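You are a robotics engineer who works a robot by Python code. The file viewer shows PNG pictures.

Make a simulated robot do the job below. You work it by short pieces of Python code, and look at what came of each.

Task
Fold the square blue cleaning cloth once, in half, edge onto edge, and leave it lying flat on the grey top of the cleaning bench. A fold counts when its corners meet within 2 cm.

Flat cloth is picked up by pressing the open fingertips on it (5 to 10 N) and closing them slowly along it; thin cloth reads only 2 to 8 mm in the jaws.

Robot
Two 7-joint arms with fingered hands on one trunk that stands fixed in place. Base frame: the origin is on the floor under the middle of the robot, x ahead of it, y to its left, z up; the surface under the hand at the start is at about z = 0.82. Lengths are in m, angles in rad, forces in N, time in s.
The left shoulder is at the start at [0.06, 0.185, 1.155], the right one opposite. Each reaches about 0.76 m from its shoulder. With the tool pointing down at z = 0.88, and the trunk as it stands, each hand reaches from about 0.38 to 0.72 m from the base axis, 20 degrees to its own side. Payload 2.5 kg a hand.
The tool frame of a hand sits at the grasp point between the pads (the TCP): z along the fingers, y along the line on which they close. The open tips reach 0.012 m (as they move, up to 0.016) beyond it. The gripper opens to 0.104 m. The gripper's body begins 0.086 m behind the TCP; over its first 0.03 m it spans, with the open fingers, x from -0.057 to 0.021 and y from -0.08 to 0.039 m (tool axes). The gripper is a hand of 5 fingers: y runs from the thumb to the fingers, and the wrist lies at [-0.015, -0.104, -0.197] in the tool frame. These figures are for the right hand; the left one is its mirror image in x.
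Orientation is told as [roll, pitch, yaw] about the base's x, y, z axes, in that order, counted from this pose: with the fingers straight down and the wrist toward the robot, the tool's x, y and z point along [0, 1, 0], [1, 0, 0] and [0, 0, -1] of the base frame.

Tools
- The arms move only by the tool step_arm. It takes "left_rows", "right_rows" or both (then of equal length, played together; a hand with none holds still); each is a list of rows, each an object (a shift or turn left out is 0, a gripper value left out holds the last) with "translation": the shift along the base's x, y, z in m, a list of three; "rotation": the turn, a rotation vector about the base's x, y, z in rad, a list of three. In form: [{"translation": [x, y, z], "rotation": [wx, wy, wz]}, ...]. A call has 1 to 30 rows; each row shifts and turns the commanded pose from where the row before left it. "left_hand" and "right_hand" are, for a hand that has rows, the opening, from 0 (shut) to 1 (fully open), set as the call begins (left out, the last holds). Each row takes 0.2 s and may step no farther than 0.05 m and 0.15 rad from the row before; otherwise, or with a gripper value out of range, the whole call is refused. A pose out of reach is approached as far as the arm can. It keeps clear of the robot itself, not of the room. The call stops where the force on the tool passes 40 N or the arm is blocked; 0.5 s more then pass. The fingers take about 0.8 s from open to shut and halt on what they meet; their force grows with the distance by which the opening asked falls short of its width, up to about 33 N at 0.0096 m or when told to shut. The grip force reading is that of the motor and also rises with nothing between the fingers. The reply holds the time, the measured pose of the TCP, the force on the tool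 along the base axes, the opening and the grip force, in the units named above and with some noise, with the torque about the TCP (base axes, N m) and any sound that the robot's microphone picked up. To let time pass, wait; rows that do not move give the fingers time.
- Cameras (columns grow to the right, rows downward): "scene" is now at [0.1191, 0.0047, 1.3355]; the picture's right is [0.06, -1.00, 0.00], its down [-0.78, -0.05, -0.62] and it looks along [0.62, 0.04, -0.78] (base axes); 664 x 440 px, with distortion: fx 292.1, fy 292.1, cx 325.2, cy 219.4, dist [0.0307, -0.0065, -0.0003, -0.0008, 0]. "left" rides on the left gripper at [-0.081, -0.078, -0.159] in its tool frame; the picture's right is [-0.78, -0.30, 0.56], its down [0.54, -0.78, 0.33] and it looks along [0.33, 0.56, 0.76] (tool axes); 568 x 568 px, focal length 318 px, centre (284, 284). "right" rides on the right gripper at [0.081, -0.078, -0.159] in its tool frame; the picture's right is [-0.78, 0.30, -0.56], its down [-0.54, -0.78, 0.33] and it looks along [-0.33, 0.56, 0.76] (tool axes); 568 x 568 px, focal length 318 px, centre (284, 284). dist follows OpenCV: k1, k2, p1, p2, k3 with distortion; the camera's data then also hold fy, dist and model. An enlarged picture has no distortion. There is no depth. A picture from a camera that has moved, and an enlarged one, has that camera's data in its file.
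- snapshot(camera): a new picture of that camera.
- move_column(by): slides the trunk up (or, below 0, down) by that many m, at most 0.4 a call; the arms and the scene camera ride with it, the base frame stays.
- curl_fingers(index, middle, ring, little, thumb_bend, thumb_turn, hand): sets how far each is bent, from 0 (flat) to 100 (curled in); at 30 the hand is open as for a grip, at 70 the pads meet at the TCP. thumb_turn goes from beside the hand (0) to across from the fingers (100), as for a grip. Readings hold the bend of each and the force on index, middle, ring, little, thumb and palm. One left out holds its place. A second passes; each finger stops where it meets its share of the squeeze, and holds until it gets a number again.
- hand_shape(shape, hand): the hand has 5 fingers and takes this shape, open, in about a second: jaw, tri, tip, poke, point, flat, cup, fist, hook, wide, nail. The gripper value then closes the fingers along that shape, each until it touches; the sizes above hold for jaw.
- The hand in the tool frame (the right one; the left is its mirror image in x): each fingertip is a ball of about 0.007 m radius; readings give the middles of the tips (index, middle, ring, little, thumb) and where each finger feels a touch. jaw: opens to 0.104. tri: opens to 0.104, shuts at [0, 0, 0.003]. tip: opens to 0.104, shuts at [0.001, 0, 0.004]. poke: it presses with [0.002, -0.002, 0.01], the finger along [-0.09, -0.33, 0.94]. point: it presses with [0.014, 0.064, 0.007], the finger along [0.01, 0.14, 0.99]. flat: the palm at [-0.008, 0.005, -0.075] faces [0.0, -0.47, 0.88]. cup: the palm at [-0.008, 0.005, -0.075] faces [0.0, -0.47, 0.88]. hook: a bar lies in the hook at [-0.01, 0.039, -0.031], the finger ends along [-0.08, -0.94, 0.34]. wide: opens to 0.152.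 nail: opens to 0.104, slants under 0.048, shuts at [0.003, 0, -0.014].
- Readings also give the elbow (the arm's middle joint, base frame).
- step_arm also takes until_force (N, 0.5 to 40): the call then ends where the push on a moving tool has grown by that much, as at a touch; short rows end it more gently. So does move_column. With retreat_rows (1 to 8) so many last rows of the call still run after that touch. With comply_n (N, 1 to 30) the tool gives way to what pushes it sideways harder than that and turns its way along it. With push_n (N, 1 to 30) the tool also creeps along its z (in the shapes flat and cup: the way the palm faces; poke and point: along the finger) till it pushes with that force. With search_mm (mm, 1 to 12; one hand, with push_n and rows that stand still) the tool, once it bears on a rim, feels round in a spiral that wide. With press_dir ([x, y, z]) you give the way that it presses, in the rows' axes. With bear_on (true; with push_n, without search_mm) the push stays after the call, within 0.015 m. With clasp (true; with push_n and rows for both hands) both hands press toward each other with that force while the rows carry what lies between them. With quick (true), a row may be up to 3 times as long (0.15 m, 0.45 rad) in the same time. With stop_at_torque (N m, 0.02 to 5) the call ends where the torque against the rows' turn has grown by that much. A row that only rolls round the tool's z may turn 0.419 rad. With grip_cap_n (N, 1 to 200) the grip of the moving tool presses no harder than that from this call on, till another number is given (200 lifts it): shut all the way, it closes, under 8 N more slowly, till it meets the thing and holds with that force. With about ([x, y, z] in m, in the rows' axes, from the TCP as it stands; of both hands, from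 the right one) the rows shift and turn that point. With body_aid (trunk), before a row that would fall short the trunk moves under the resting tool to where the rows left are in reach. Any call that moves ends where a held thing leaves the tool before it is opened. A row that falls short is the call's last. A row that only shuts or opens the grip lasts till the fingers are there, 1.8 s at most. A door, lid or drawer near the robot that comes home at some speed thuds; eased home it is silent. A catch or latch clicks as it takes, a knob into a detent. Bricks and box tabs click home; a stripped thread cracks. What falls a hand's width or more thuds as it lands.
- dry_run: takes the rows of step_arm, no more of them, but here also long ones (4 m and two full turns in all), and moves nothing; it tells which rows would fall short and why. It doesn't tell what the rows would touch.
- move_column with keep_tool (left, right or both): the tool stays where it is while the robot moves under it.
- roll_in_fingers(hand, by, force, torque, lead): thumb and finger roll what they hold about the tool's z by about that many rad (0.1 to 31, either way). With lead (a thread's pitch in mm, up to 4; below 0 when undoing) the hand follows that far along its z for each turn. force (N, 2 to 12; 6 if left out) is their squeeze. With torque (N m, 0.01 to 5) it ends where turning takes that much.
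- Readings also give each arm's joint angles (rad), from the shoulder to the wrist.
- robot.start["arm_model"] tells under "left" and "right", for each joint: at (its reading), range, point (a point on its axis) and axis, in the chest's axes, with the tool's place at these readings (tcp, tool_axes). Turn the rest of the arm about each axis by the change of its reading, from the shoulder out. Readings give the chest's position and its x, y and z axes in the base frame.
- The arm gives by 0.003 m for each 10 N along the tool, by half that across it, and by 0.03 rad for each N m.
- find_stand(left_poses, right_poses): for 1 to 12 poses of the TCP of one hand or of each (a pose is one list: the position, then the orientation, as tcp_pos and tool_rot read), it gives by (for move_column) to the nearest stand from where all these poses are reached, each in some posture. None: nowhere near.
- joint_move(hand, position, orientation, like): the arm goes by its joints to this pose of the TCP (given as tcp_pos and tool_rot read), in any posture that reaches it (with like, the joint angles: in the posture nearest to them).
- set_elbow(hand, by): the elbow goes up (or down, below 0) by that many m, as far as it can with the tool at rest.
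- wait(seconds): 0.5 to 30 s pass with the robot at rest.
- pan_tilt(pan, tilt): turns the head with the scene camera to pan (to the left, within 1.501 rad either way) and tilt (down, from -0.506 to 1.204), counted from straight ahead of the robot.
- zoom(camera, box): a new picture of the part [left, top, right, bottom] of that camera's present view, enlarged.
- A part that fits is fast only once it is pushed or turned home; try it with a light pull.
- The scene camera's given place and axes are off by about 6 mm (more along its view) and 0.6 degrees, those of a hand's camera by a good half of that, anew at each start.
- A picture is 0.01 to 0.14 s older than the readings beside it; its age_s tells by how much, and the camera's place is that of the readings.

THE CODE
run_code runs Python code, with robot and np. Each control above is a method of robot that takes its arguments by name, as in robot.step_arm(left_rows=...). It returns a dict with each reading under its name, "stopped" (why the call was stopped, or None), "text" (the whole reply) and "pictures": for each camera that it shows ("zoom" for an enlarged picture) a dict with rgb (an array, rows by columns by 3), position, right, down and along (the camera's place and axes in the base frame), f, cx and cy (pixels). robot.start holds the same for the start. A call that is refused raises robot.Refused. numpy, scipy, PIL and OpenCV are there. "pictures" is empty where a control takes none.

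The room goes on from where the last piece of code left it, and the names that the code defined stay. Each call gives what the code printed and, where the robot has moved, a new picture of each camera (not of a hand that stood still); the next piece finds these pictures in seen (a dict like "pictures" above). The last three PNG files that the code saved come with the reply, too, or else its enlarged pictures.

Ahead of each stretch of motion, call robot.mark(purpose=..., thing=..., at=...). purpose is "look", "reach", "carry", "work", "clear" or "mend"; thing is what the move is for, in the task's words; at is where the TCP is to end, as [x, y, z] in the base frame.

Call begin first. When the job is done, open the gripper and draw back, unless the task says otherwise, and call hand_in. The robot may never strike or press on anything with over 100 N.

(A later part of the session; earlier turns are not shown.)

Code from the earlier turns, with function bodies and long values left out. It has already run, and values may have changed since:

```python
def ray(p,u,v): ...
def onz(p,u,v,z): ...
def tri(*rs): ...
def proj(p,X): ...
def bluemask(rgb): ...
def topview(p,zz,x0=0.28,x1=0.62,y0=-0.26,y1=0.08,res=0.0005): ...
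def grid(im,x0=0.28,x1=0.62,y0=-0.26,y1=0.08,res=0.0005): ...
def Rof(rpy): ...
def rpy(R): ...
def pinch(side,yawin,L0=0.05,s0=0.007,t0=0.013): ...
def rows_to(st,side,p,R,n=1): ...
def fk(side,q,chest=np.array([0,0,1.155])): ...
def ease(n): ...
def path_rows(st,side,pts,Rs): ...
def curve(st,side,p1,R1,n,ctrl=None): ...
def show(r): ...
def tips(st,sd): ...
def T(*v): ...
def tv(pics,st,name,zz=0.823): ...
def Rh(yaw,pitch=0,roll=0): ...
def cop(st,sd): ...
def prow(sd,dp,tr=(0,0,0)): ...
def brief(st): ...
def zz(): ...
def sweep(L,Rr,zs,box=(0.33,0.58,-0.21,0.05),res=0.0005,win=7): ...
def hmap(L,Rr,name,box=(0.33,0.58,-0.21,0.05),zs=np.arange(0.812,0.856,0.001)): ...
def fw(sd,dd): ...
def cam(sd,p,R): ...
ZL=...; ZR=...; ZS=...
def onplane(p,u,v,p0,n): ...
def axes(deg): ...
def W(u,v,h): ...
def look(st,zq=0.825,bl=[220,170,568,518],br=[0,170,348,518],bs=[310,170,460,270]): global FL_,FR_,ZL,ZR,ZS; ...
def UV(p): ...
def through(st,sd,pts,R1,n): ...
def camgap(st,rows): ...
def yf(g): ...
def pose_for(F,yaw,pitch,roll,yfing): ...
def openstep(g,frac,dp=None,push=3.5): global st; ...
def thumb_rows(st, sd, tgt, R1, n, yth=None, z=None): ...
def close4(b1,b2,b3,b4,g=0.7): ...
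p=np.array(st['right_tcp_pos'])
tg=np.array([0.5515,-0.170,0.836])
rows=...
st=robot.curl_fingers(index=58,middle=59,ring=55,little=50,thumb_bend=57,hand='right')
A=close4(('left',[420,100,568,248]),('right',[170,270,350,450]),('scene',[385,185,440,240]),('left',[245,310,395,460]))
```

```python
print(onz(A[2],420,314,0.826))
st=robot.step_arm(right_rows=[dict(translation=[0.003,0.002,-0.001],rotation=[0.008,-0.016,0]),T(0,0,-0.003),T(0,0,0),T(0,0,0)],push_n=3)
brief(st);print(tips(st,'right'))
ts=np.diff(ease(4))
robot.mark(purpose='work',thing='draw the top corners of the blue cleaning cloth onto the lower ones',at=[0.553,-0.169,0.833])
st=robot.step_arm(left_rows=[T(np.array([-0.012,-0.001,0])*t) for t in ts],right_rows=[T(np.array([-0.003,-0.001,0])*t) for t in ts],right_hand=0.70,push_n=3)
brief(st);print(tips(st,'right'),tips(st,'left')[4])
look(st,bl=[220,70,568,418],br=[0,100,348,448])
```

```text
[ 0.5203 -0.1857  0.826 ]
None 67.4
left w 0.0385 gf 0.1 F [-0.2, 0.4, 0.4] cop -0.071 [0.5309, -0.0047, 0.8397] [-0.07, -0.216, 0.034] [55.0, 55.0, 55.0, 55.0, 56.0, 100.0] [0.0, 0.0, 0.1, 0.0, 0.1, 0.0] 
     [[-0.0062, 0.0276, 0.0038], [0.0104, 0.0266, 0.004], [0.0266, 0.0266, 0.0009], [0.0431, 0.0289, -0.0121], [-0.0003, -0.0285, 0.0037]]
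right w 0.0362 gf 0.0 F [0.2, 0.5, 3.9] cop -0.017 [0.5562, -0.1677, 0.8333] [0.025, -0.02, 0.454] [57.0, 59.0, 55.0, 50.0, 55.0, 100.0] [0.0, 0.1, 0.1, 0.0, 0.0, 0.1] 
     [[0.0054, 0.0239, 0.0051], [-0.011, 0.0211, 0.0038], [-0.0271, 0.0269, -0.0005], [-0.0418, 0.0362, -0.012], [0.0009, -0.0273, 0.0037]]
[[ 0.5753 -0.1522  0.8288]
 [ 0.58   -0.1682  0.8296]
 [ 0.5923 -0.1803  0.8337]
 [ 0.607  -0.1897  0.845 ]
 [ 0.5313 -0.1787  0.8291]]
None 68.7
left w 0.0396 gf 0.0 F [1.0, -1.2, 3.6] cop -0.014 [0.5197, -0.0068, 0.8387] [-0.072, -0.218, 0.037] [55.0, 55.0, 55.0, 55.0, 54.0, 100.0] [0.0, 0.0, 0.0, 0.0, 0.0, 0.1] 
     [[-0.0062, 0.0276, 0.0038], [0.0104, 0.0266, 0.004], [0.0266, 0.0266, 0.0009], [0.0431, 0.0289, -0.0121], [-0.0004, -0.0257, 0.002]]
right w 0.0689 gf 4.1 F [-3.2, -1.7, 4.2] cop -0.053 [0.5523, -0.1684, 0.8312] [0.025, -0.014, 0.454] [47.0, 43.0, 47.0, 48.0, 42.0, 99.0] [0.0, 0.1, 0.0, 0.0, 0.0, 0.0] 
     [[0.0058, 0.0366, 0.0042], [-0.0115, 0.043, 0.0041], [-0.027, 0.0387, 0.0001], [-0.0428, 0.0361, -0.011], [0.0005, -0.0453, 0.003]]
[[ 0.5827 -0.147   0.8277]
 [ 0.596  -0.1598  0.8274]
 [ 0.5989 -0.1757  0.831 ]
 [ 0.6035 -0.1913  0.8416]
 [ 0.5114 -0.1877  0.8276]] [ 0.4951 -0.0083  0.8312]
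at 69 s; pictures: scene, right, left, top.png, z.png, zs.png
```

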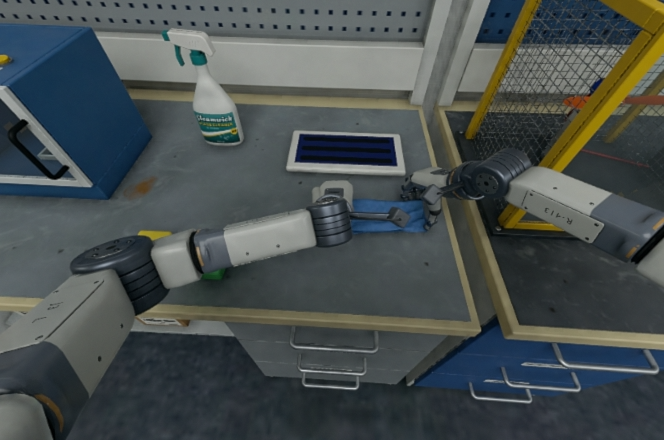

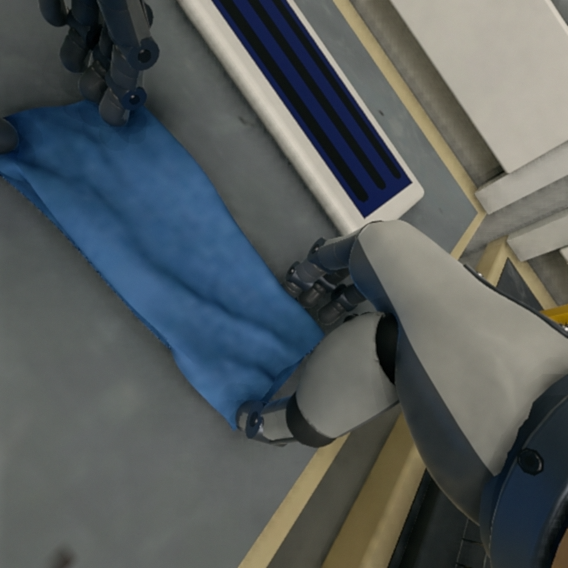

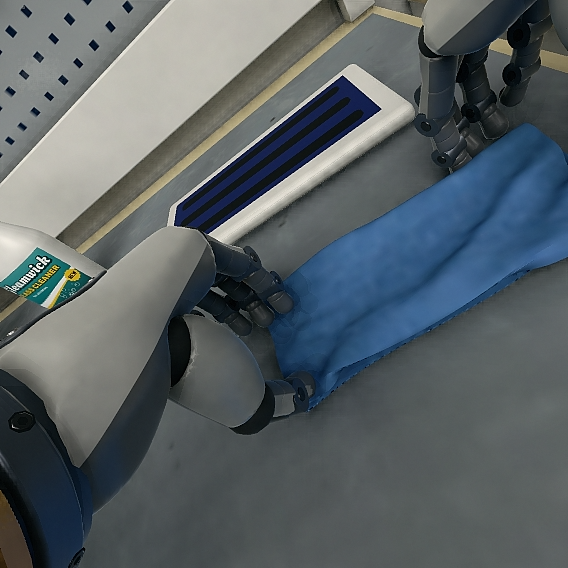

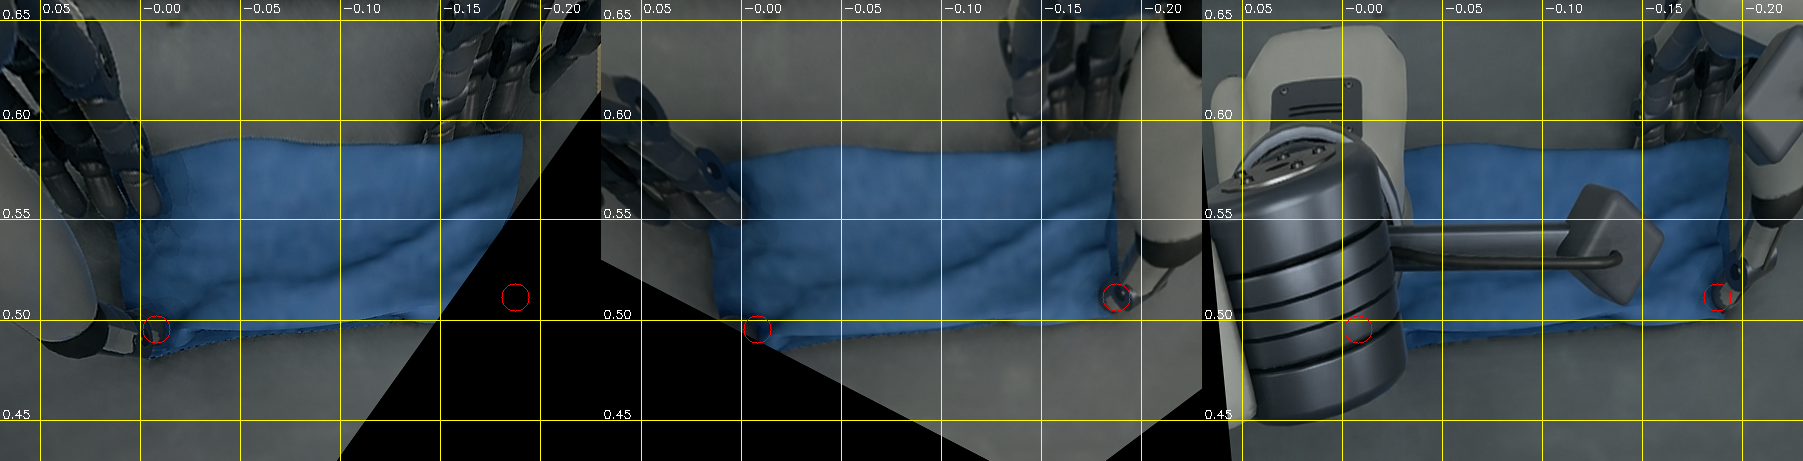

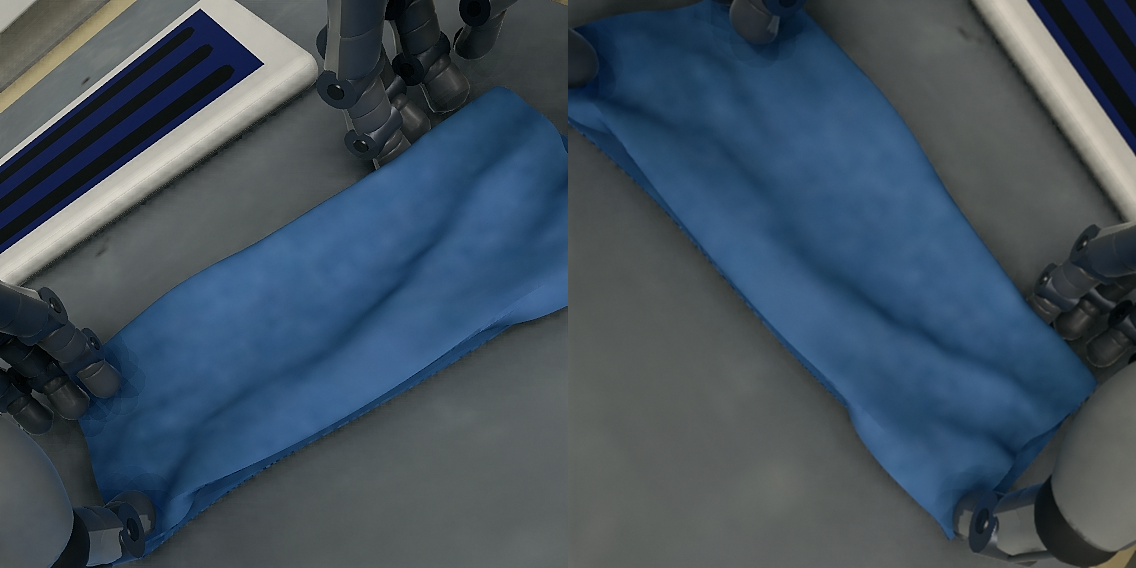

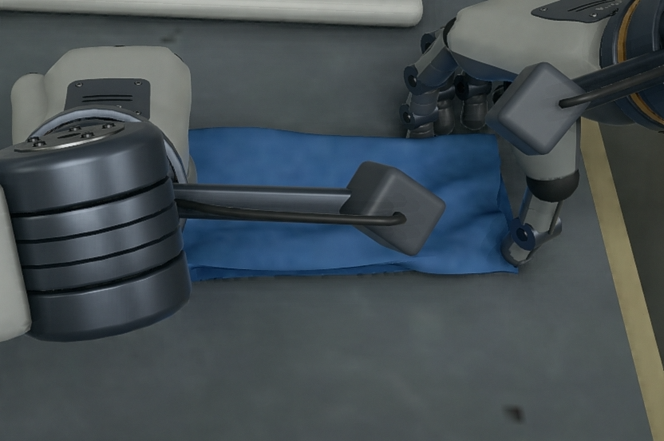

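```python
robot.mark(purpose='clear',thing='fingers off the fold of the blue cleaning cloth',at=[0.551,-0.169,0.843])
st=robot.curl_fingers(index=36,middle=36,ring=36,little=36,hand='right')
print(st['right_fingertips'],st['right_force'])
rows=dict(right=thumb_rows(st,'right',tips(st,'right')[4],Rh(np.radians(25),-0.24,0.04),4))
st=robot.step_arm(right_rows=rows['right'],push_n=2)
brief(st);print(tips(st,'right'))
look(st,bl=[220,70,568,418],br=[0,100,348,448])
H,Q=hmap(FL_,FR_,'h.png',box=(0.46,0.62,-0.22,0.04))
```

```text
[[0.006, 0.0483, 0.0039], [-0.0104, 0.0504, 0.0039], [-0.0271, 0.0516, -0.0001], [-0.0408, 0.0416, -0.013], [0.0003, -0.0432, 0.003]] [-2.1, -1.8, 3.8]
None 71.5
left w 0.0403 gf 0.1 F [1.6, 0.3, 5.8] cop -0.027 [0.5184, -0.0062, 0.8404] [-0.072, -0.218, 0.037] [55.0, 55.0, 55.0, 55.0, 54.0, 100.0] [0.1, 0.0, 0.0, 0.1, 0.1, 0.1] 
     [[-0.0062, 0.0276, 0.0038], [0.0104, 0.0266, 0.004], [0.0266, 0.0266, 0.0009], [0.0431, 0.0289, -0.0121], [0.0007, -0.028, 0.0028]]
right w 0.0794 gf 0.0 F [-2.6, -1.1, 5.1] cop -0.047 [0.5515, -0.1692, 0.8425] [0.041, -0.238, 0.436] [36.0, 36.0, 36.0, 42.0, 44.0, 99.0] [0.0, 0.0, 0.1, 0.1, 0.0, 0.0] 
     [[0.0074, 0.0509, 0.004], [-0.0104, 0.0504, 0.0039], [-0.0271, 0.0516, -0.0001], [-0.0424, 0.0471, -0.0139], [-0.0007, -0.0433, 0.0025]]
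[[ 0.5939 -0.1411  0.8509]
 [ 0.6011 -0.1574  0.8502]
 [ 0.6086 -0.1725  0.8537]
 [ 0.6085 -0.19    0.8654]
 [ 0.5141 -0.1873  0.8298]]
at 72 s; pictures: scene, right, z.png, zs.png, h.png
```

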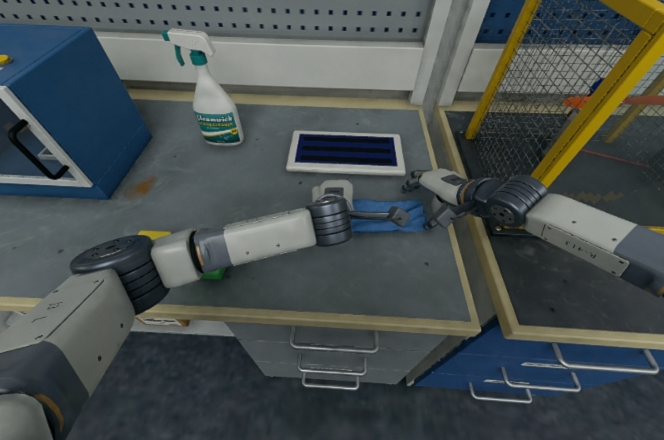

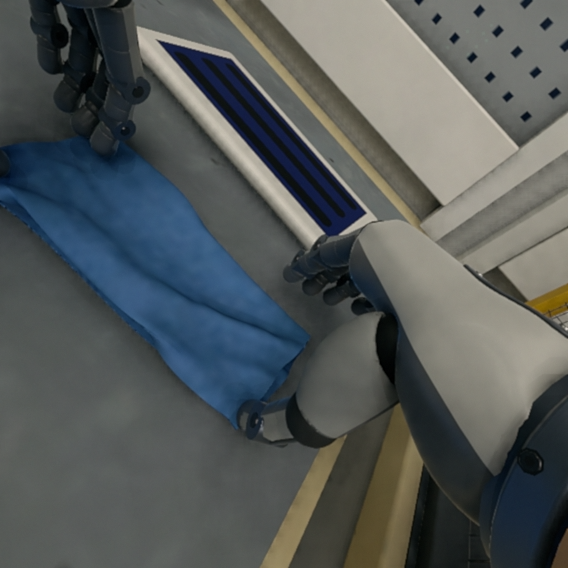

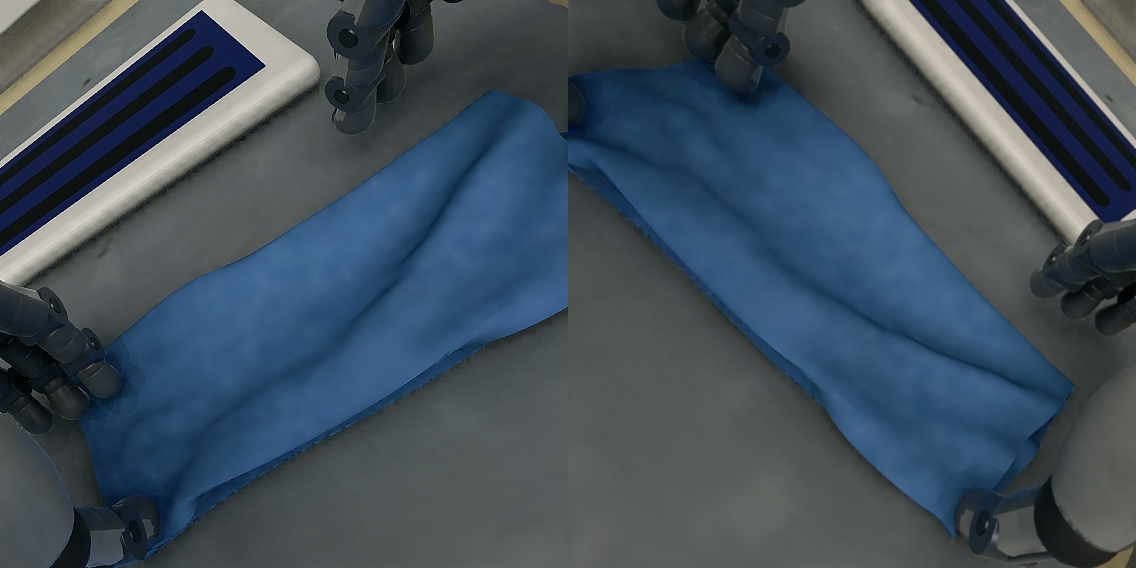

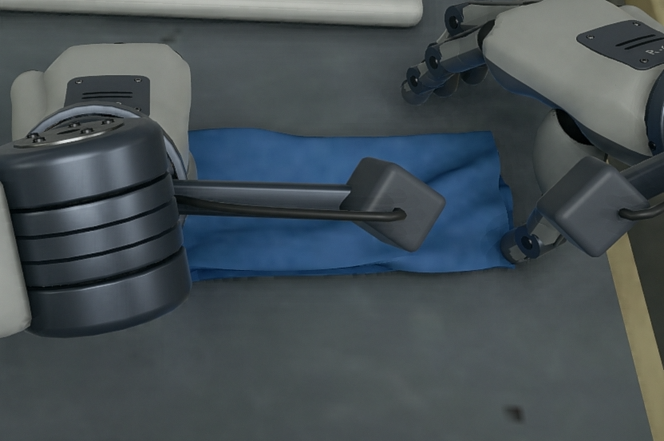

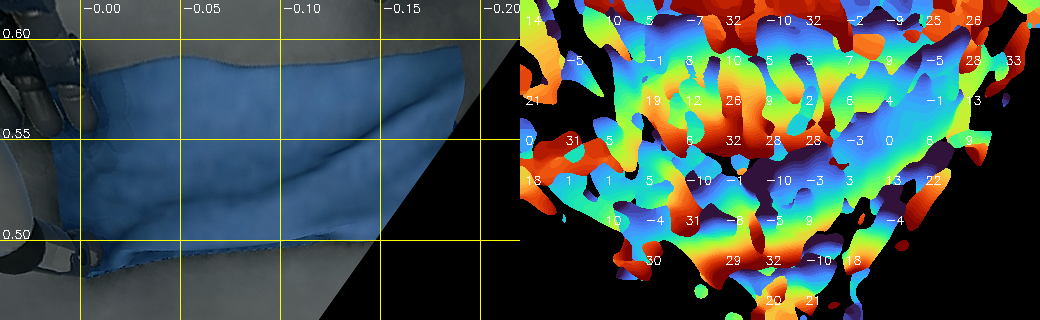

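```python
print('fold right end',tri(ray(ZL,491,91),ray(ZR,505,386)),tri(ray(ZL,491,91),ray(ZS,489,131)),tri(ray(ZR,505,386),ray(ZS,489,131)))
print('on z',[(zq,onz(ZL,491,91,zq),onz(ZR,505,386,zq),onz(ZS,489,131,zq)) for zq in (0.825,0.835)])
B=close4(('left',[490,105,568,183]),('right',[240,320,320,400]),('scene',[405,192,445,238]),('left',[245,310,395,460]),g=0.6)
```

```text
fold right end (array([ 0.5873, -0.1838,  0.8319]), [0.0010329541406428869, 0.0010329541406428476]) (array([ 0.5958, -0.1897,  0.8245]), [0.0014750251654936722, 0.0014750251654937468]) (array([ 0.577 , -0.1827,  0.8411]), [0.0014573596206852973, 0.0014573596206853639])
on z [(0.825, array([ 0.597, -0.189,  0.825]), array([ 0.5936, -0.1852,  0.825 ]), array([ 0.5936, -0.1901,  0.825 ])), (0.835, array([ 0.5852, -0.1821,  0.835 ]), array([ 0.5821, -0.183 ,  0.835 ]), array([ 0.5843, -0.1862,  0.835 ]))]
at 72 s; pictures: z.png
```

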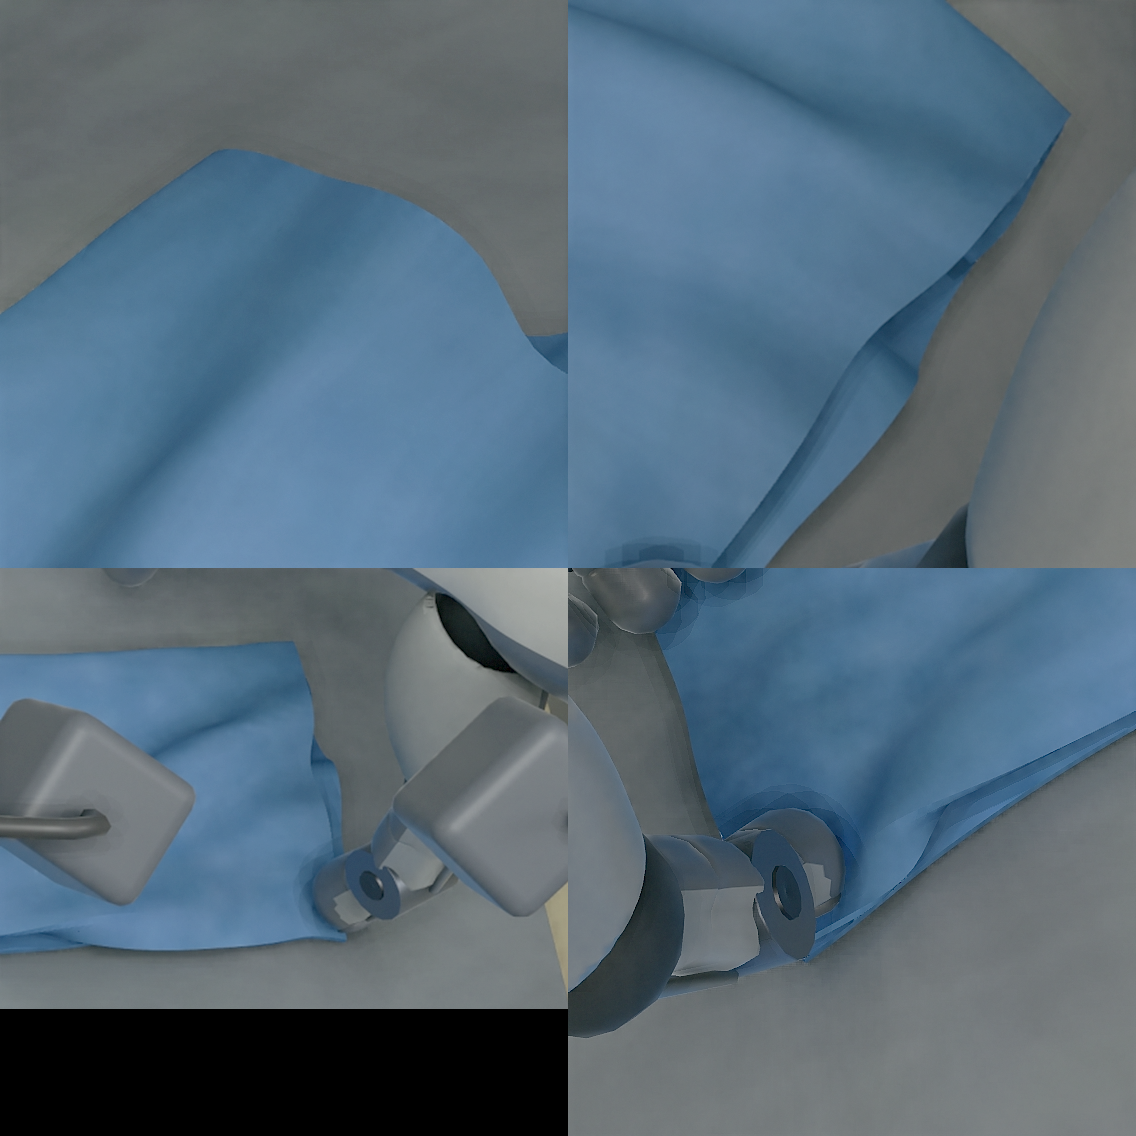

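```python
def curve3(pA,ptsA,pB,ptsB):
    # for each point on a curve in A, the best crossing with the polyline in B
    Pb=np.array(ptsB,float);dense=np.concatenate([np.linspace(Pb[i],Pb[i+1],40) for i in range(len(Pb)-1)])
    for uv in ptsA:
        ra=ray(pA,*uv);res=[tri(ra,ray(pB,*q)) for q in dense];k=int(np.argmin([r[1][0] for r in res]));print(uv,dense[k].round(),res[k][0],round(res[k][1][0],4))
curve3(B[0],[(225,150),(330,177),(400,195),(460,232),(500,280),(525,335)],B[1],[(502,114),(465,170),(430,220),(390,262),(320,322),(280,375),(230,460),(160,560)])
curve3(B[2],[(293,74),(310,120),(314,160),(311,195),(320,235),(332,275)],B[1],[(502,114),(465,170),(430,220),(390,262),(320,322),(280,375),(230,460),(160,560)])
print(onz(B[2],346,370,0.825),onz(B[3],238,394,0.824))
```

```text
(225, 150) [502. 114.] [ 0.5884 -0.1843  0.8315] 0.0006
(330, 177) [473. 159.] [ 0.5757 -0.1839  0.8352] 0.0
(400, 195) [447. 196.] [ 0.5681 -0.1839  0.8368] 0.0
(460, 232) [415. 236.] [ 0.5623 -0.1841  0.8359] 0.0
(500, 280) [379. 271.] [ 0.5586 -0.1842  0.8333] 0.0
(525, 335) [342. 304.] [ 0.5563 -0.1843  0.8294] 0.0
(293, 74) [502. 114.] [ 0.5739 -0.1822  0.8446] 0.0013
(310, 120) [472. 160.] [ 0.5411 -0.1767  0.8665] 0.0
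(314, 160) [397. 254.] [ 0.5347 -0.1782  0.8605] 0.0
(311, 195) [317. 326.] [ 0.5295 -0.1782  0.8546] 0.0
(320, 235) [247. 432.] [ 0.5212 -0.18    0.8508] 0.0
(332, 275) [171. 545.] [ 0.5094 -0.1807  0.8515] 0.0
[ 0.5038 -0.1899  0.825 ] [ 0.4813 -0.0014  0.824 ]
at 72 s; pictures: none, as the robot has not moved
```

```python
robot.mark(purpose='work',thing='smooth the last wave out of the blue cleaning cloth',at=[0.553,-0.169,0.833])
st=robot.curl_fingers(index=62,middle=61,ring=56,little=45,hand='right')
print(st['right_fingertips'],st['right_force'],tips(st,'right'))
rows=dict(right=thumb_rows(st,'right',tips(st,'right')[4],Rh(np.radians(25),-0.005,0.02),4)+[T(0,0,0)])
st=robot.step_arm(right_rows=rows['right'],push_n=4)
brief(st);print(tips(st,'right'))
A=close4(('left',[420,100,568,248]),('right',[170,270,350,450]),('scene',[385,185,440,240]),('left',[245,310,395,460]))
```

```text
[[0.006, 0.0254, 0.0063], [-0.0114, 0.0312, 0.0054], [-0.0268, 0.0262, -0.0003], [-0.0417, 0.0413, -0.0111], [-0.0001, -0.043, 0.0035]] [-2.3, -0.6, 6.0] [[ 0.5723 -0.1529  0.8426]
 [ 0.5848 -0.1663  0.8442]
 [ 0.5859 -0.183   0.848 ]
 [ 0.6035 -0.1917  0.8614]
 [ 0.5142 -0.1869  0.829 ]]
None 74.5
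left w 0.04 gf 0.0 F [0.2, 0.2, 5.3] cop -0.031 [0.5197, -0.0059, 0.8397] [-0.072, -0.216, 0.037] [55.0, 55.0, 55.0, 55.0, 54.0, 100.0] [0.0, 0.0, 0.0, 0.0, 0.0, 0.1] 
     [[-0.0062, 0.0276, 0.0038], [0.0104, 0.0266, 0.004], [0.0266, 0.0266, 0.0009], [0.0431, 0.0289, -0.0121], [0.0007, -0.028, 0.0028]]
right w 0.0408 gf 0.2 F [0.4, -0.1, 2.7] cop 0.011 [0.553, -0.1694, 0.8341] [0.018, -0.015, 0.439] [63.0, 62.0, 56.0, 45.0, 50.0, 100.0] [0.0, 0.0, 0.0, 0.0, 0.0, 0.0] 
     [[0.0059, 0.0176, 0.004], [-0.0105, 0.0181, 0.0033], [-0.0268, 0.0262, -0.0003], [-0.0429, 0.0409, -0.0115], [0.0002, -0.039, 0.0031]]
[[ 0.5664 -0.1565  0.8305]
 [ 0.5739 -0.1711  0.8309]
 [ 0.5881 -0.1825  0.8343]
 [ 0.6082 -0.1911  0.8454]
 [ 0.5176 -0.1857  0.8304]]
at 74 s; pictures: scene, right, z.png
```

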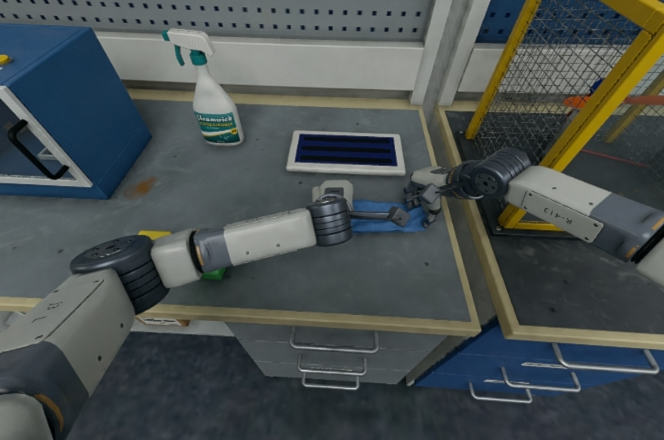

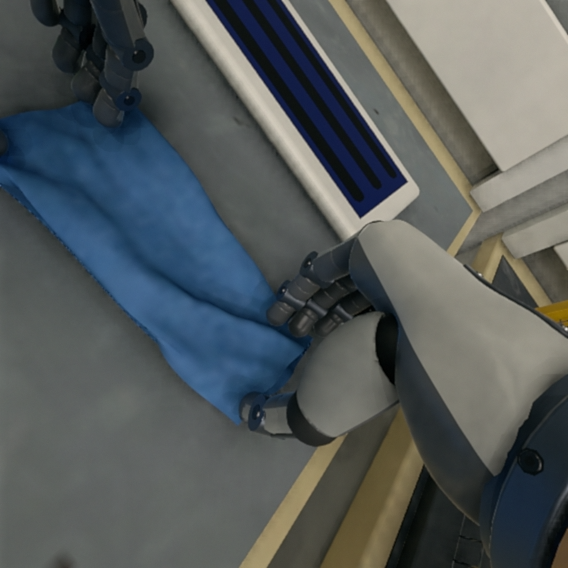

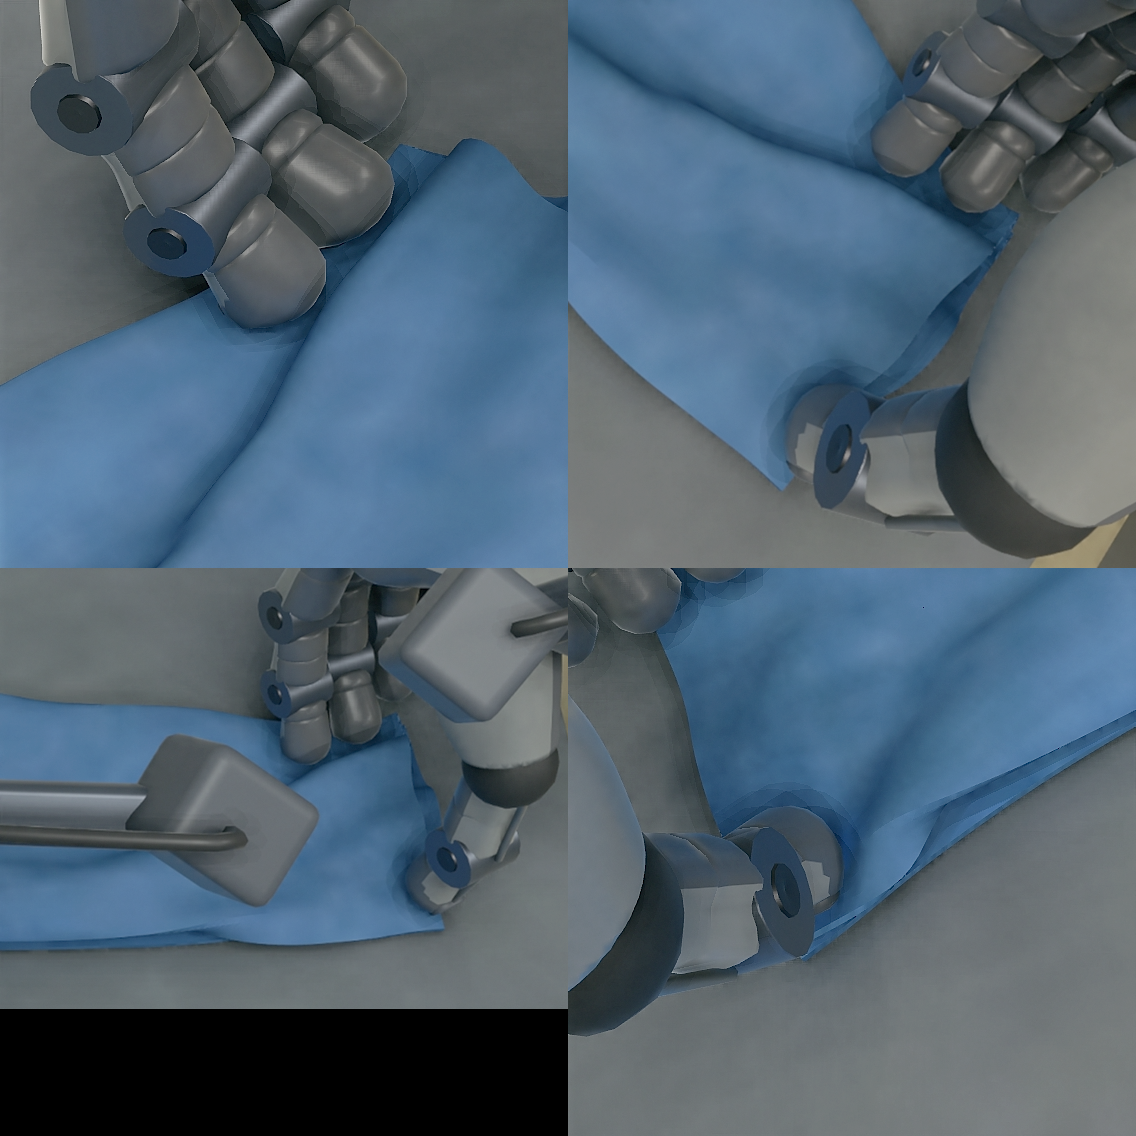

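```python
ts=np.diff(ease(3))
st=robot.step_arm(right_rows=[T(np.array([-0.0055,-0.003,0])*t) for t in ts]+[T(0,0,0)],right_hand=0.64,push_n=4)
brief(st);print(tips(st,'right'))
A=close4(('left',[420,100,568,248]),('right',[170,270,350,450]),('scene',[385,185,440,240]),('left',[245,310,395,460]))
```

```text
None 75.5
left w 0.04 gf 0.1 F [0.0, 1.9, 4.7] cop -0.023 [0.5196, -0.0058, 0.8396] [-0.072, -0.216, 0.037] [55.0, 55.0, 55.0, 55.0, 54.0, 100.0] [0.0, 0.0, 0.0, 0.0, 0.0, 0.0] 
     [[-0.0062, 0.0276, 0.0038], [0.0104, 0.0266, 0.004], [0.0266, 0.0266, 0.0009], [0.0431, 0.0289, -0.0121], [0.0007, -0.028, 0.0028]]
right w 0.0663 gf 0.0 F [1.7, 1.6, 2.8] cop -0.058 [0.5481, -0.171, 0.8317] [0.02, -0.014, 0.439] [44.0, 44.0, 44.0, 45.0, 45.0, 99.0] [0.1, 0.0, 0.0, 0.1, 0.0, 0.1] 
     [[0.0057, 0.0409, 0.0035], [-0.0105, 0.0412, 0.0036], [-0.0267, 0.0419, -0.0002], [-0.0421, 0.0421, -0.0117], [0.0003, -0.0415, 0.0027]]
[[ 0.5827 -0.1484  0.8289]
 [ 0.5899 -0.1629  0.8285]
 [ 0.5974 -0.1774  0.832 ]
 [ 0.6041 -0.1915  0.8431]
 [ 0.5104 -0.1883  0.8284]]
at 76 s; pictures: scene, right, z.png
```

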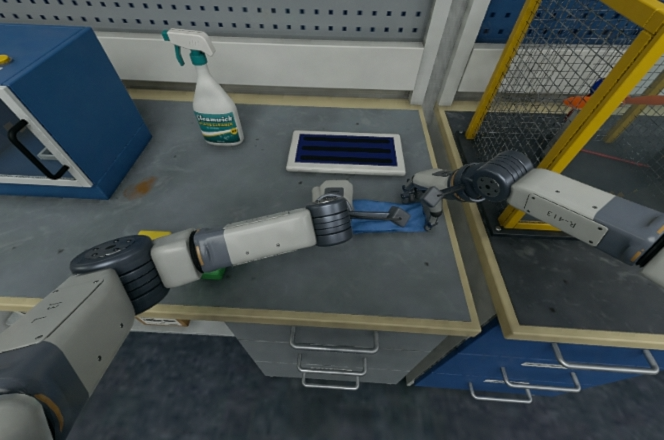

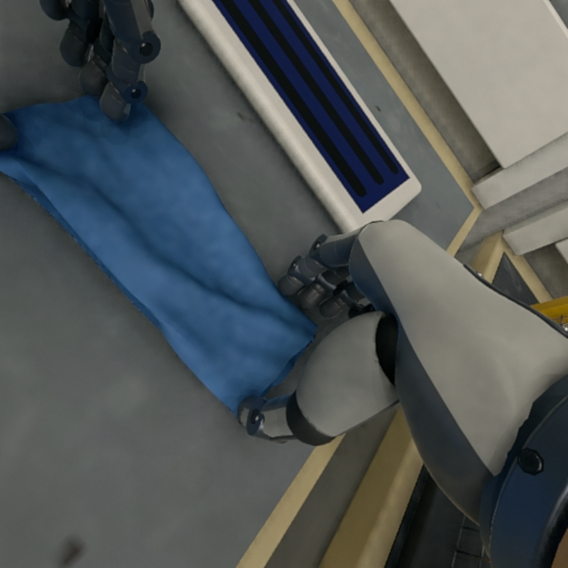

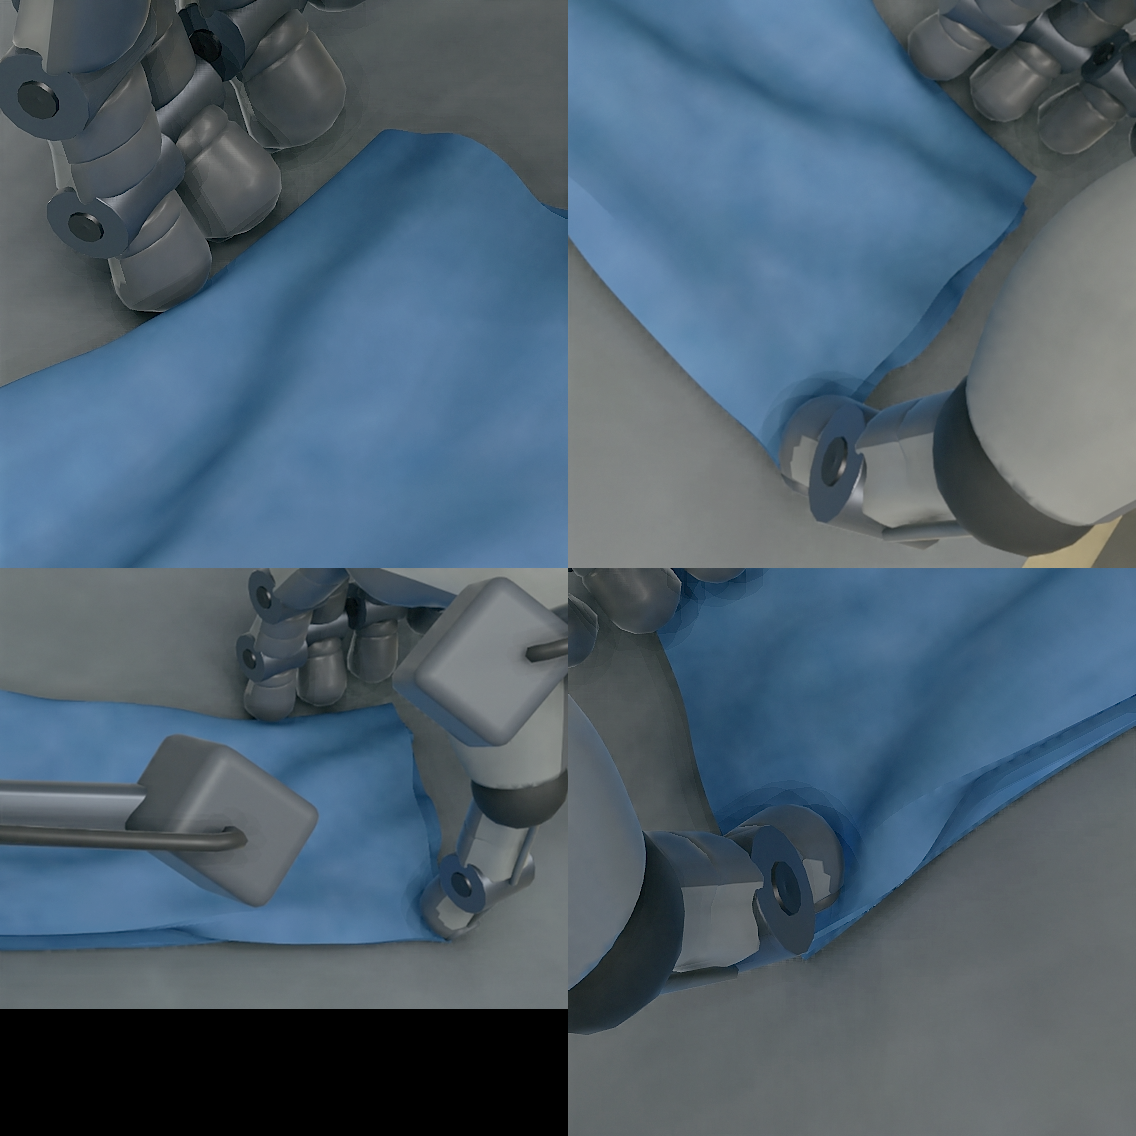

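```python
robot.mark(purpose='clear',thing='blue cleaning cloth',at=[0.515,-0.185,0.905])
pl,pr=np.array(st['left_tcp_pos']),np.array(st['right_tcp_pos'])
rows=dict(left=curve(st,'left',pl+[-0.03,0.035,0.065],Rh(np.radians(-5),-0.22,-0.07),7,ctrl=pl+[0,0,0.05]),
          right=curve(st,'right',pr+[-0.035,-0.015,0.072],Rh(np.radians(24),-0.2,0.03),7,ctrl=pr+[0.002,0,0.06]))
print(camgap(st,rows),robot.dry_run(left_rows=rows['left'],right_rows=rows['right'])['text'].split('\n')[0])
st=robot.step_arm(left_rows=rows['left'],right_rows=rows['right'])
brief(st)
look(st,bl=[270,100,568,398],br=[0,130,298,428],bs=[325,180,445,260])
```

```text
[0.0653 0.0691 0.0776 0.0917 0.1092 0.1243 0.1305] every row is in reach
None 77.4
left w 0.0392 gf 0.1 F [0.6, -0.7, -0.5] cop 0.031 [0.4885, 0.03, 0.902] [-0.071, -0.223, -0.088] [55.0, 55.0, 55.0, 55.0, 55.0, 100.0] [0.0, 0.0, 0.0, 0.0, 0.0, 0.0] 
     [[-0.0062, 0.0276, 0.0038], [0.0104, 0.0266, 0.004], [0.0266, 0.0266, 0.0009], [0.0431, 0.0289, -0.0121], [0.0007, -0.028, 0.0028]]
right w 0.067 gf 0.1 F [-0.4, 0.0, -0.2] cop 0.026 [0.5128, -0.1875, 0.9028] [0.035, -0.198, 0.419] [44.0, 44.0, 44.0, 45.0, 45.0, 99.0] [0.1, 0.0, 0.0, 0.1, 0.0, 0.0] 
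     [[0.0057, 0.0409, 0.0035], [-0.0105, 0.0412, 0.0036], [-0.0267, 0.0419, -0.0002], [-0.0421, 0.0421, -0.0117], [0.0002, -0.0425, 0.0028]]
at 77 s; pictures: scene, right, left, top.png, z.png, zs.png
```

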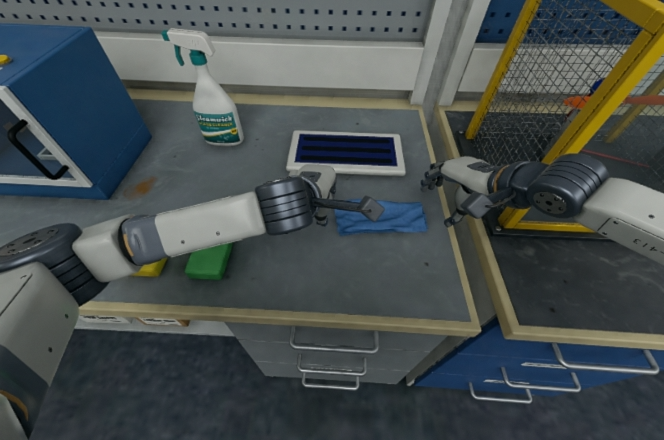

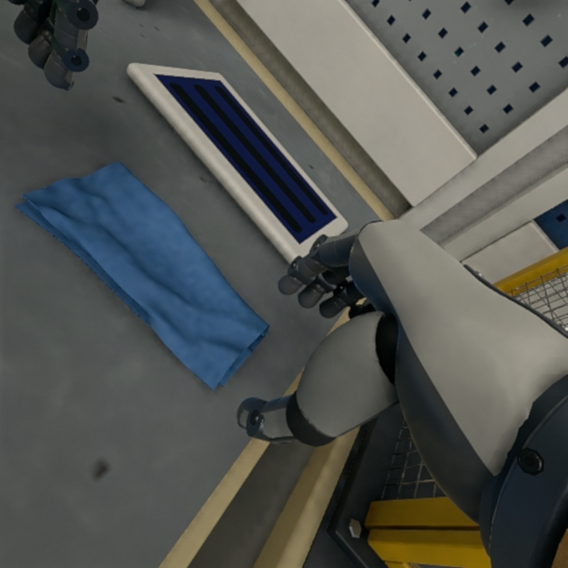

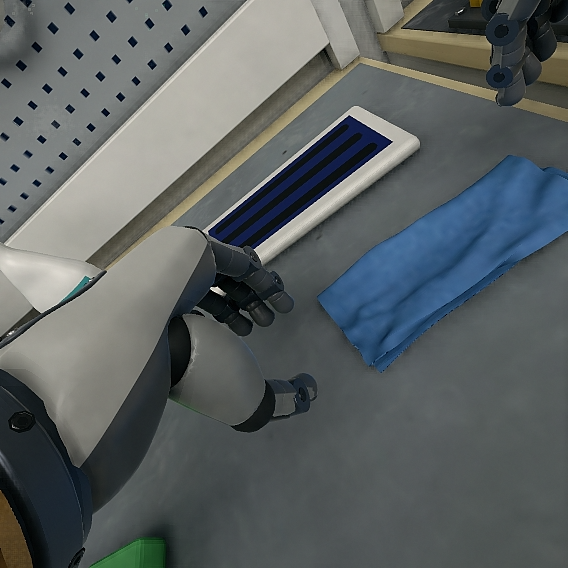

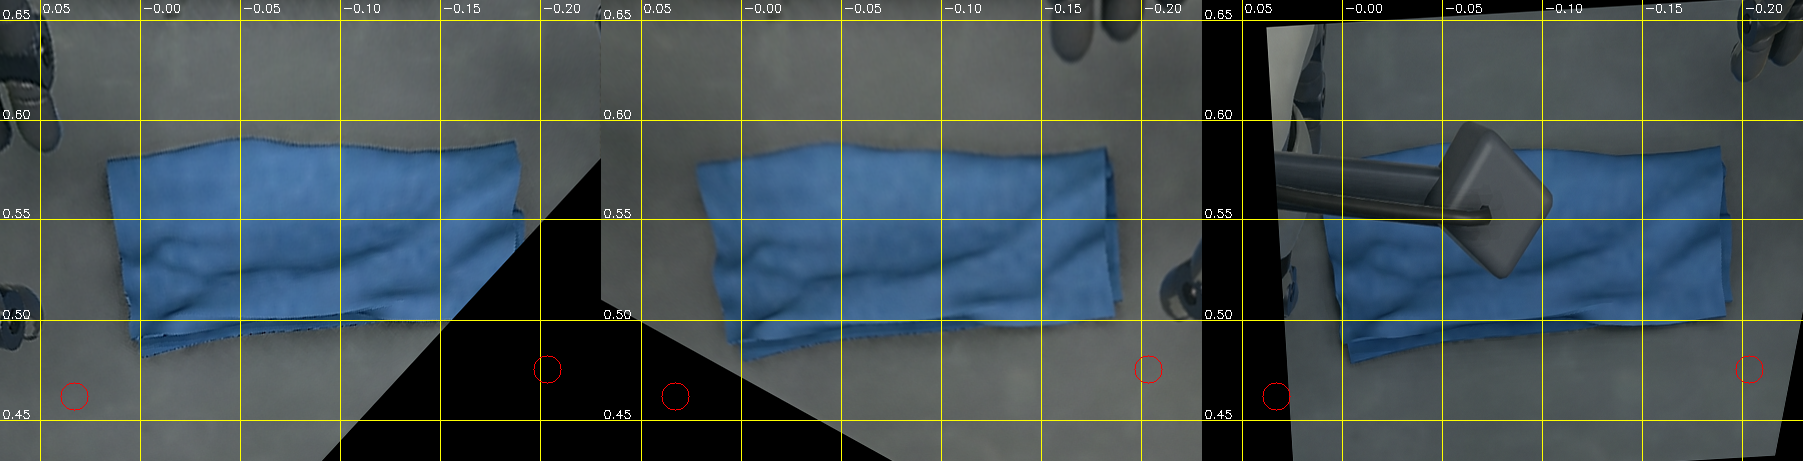

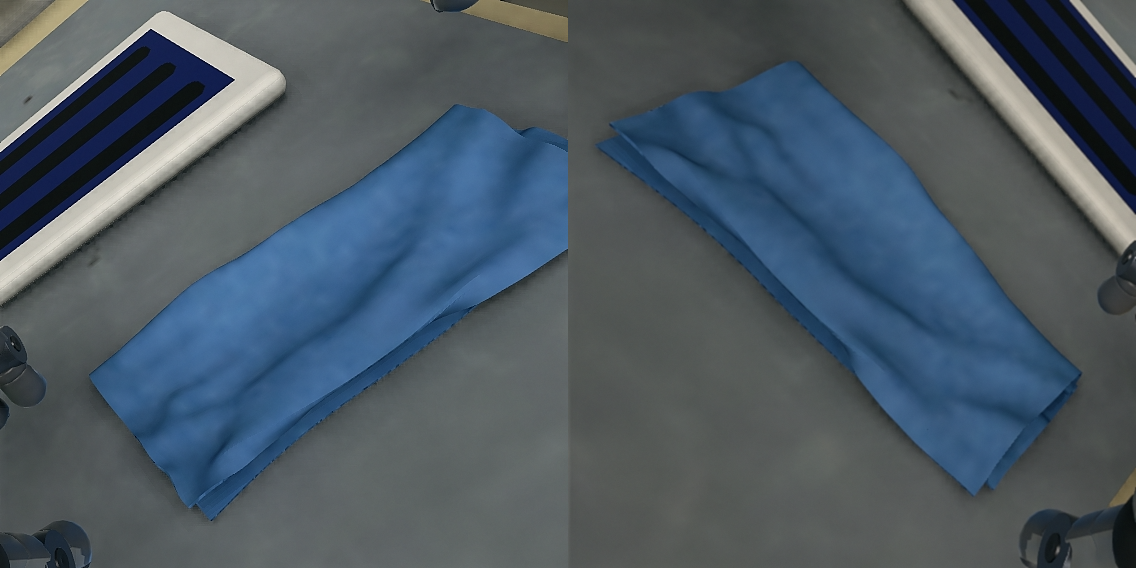

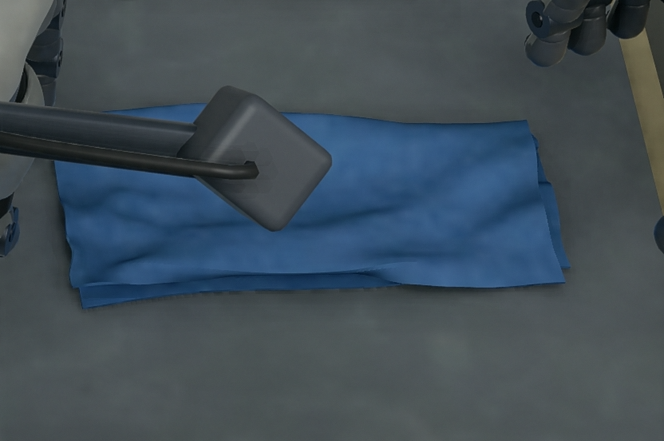

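```python
B=close4(('left',[490,130,568,208]),('right',[195,310,285,400]),('scene',[405,195,445,240]),('right',[5,150,95,240]),g=0.6)
H,Q=hmap(FL_,FR_,'h.png',box=(0.46,0.62,-0.22,0.04),zs=np.arange(0.814,0.850,0.001))
print('L lower',tri(ray(ZL,213,522),ray(ZR,28,146)),'L top',tri(ray(ZL,190,508),ray(ZR,41,124)))
print('fold L',tri(ray(ZL,89,376),ray(ZR,228,61)),'fold R',tri(ray(ZL,457,104),ray(ZR,513,374)))
print('R top',onz(ZR,407,495,0.826),onz(ZS,565,283,0.826),'R lower',onz(ZR,424,490,0.823),onz(ZS,571,267,0.823))
print('ruck',tri(ray(ZL,533,127),ray(ZR,480,420)))
```

```text
L lower (array([ 0.4799, -0.001 ,  0.8249]), [0.000515383889418736, 0.0005153838894189673]) L top (array([0.4866, 0.0033, 0.83  ]), [0.0007529306990600292, 0.0007529306990598976])
fold L (array([0.57  , 0.0148, 0.8342]), [0.0005418415075205803, 0.0005418415075206807]) fold R (array([ 0.5797, -0.1814,  0.8332]), [0.0011700353911498296, 0.0011700353911500935])
R top [ 0.502  -0.1867  0.826 ] [ 0.5013 -0.1912  0.826 ] R lower [ 0.5105 -0.1904  0.823 ] [ 0.5116 -0.196   0.823 ]
ruck (array([ 0.5475, -0.1857,  0.8323]), [0.0006152592218990038, 0.0006152592218990594])
at 77 s; pictures: z.png, h.png
```

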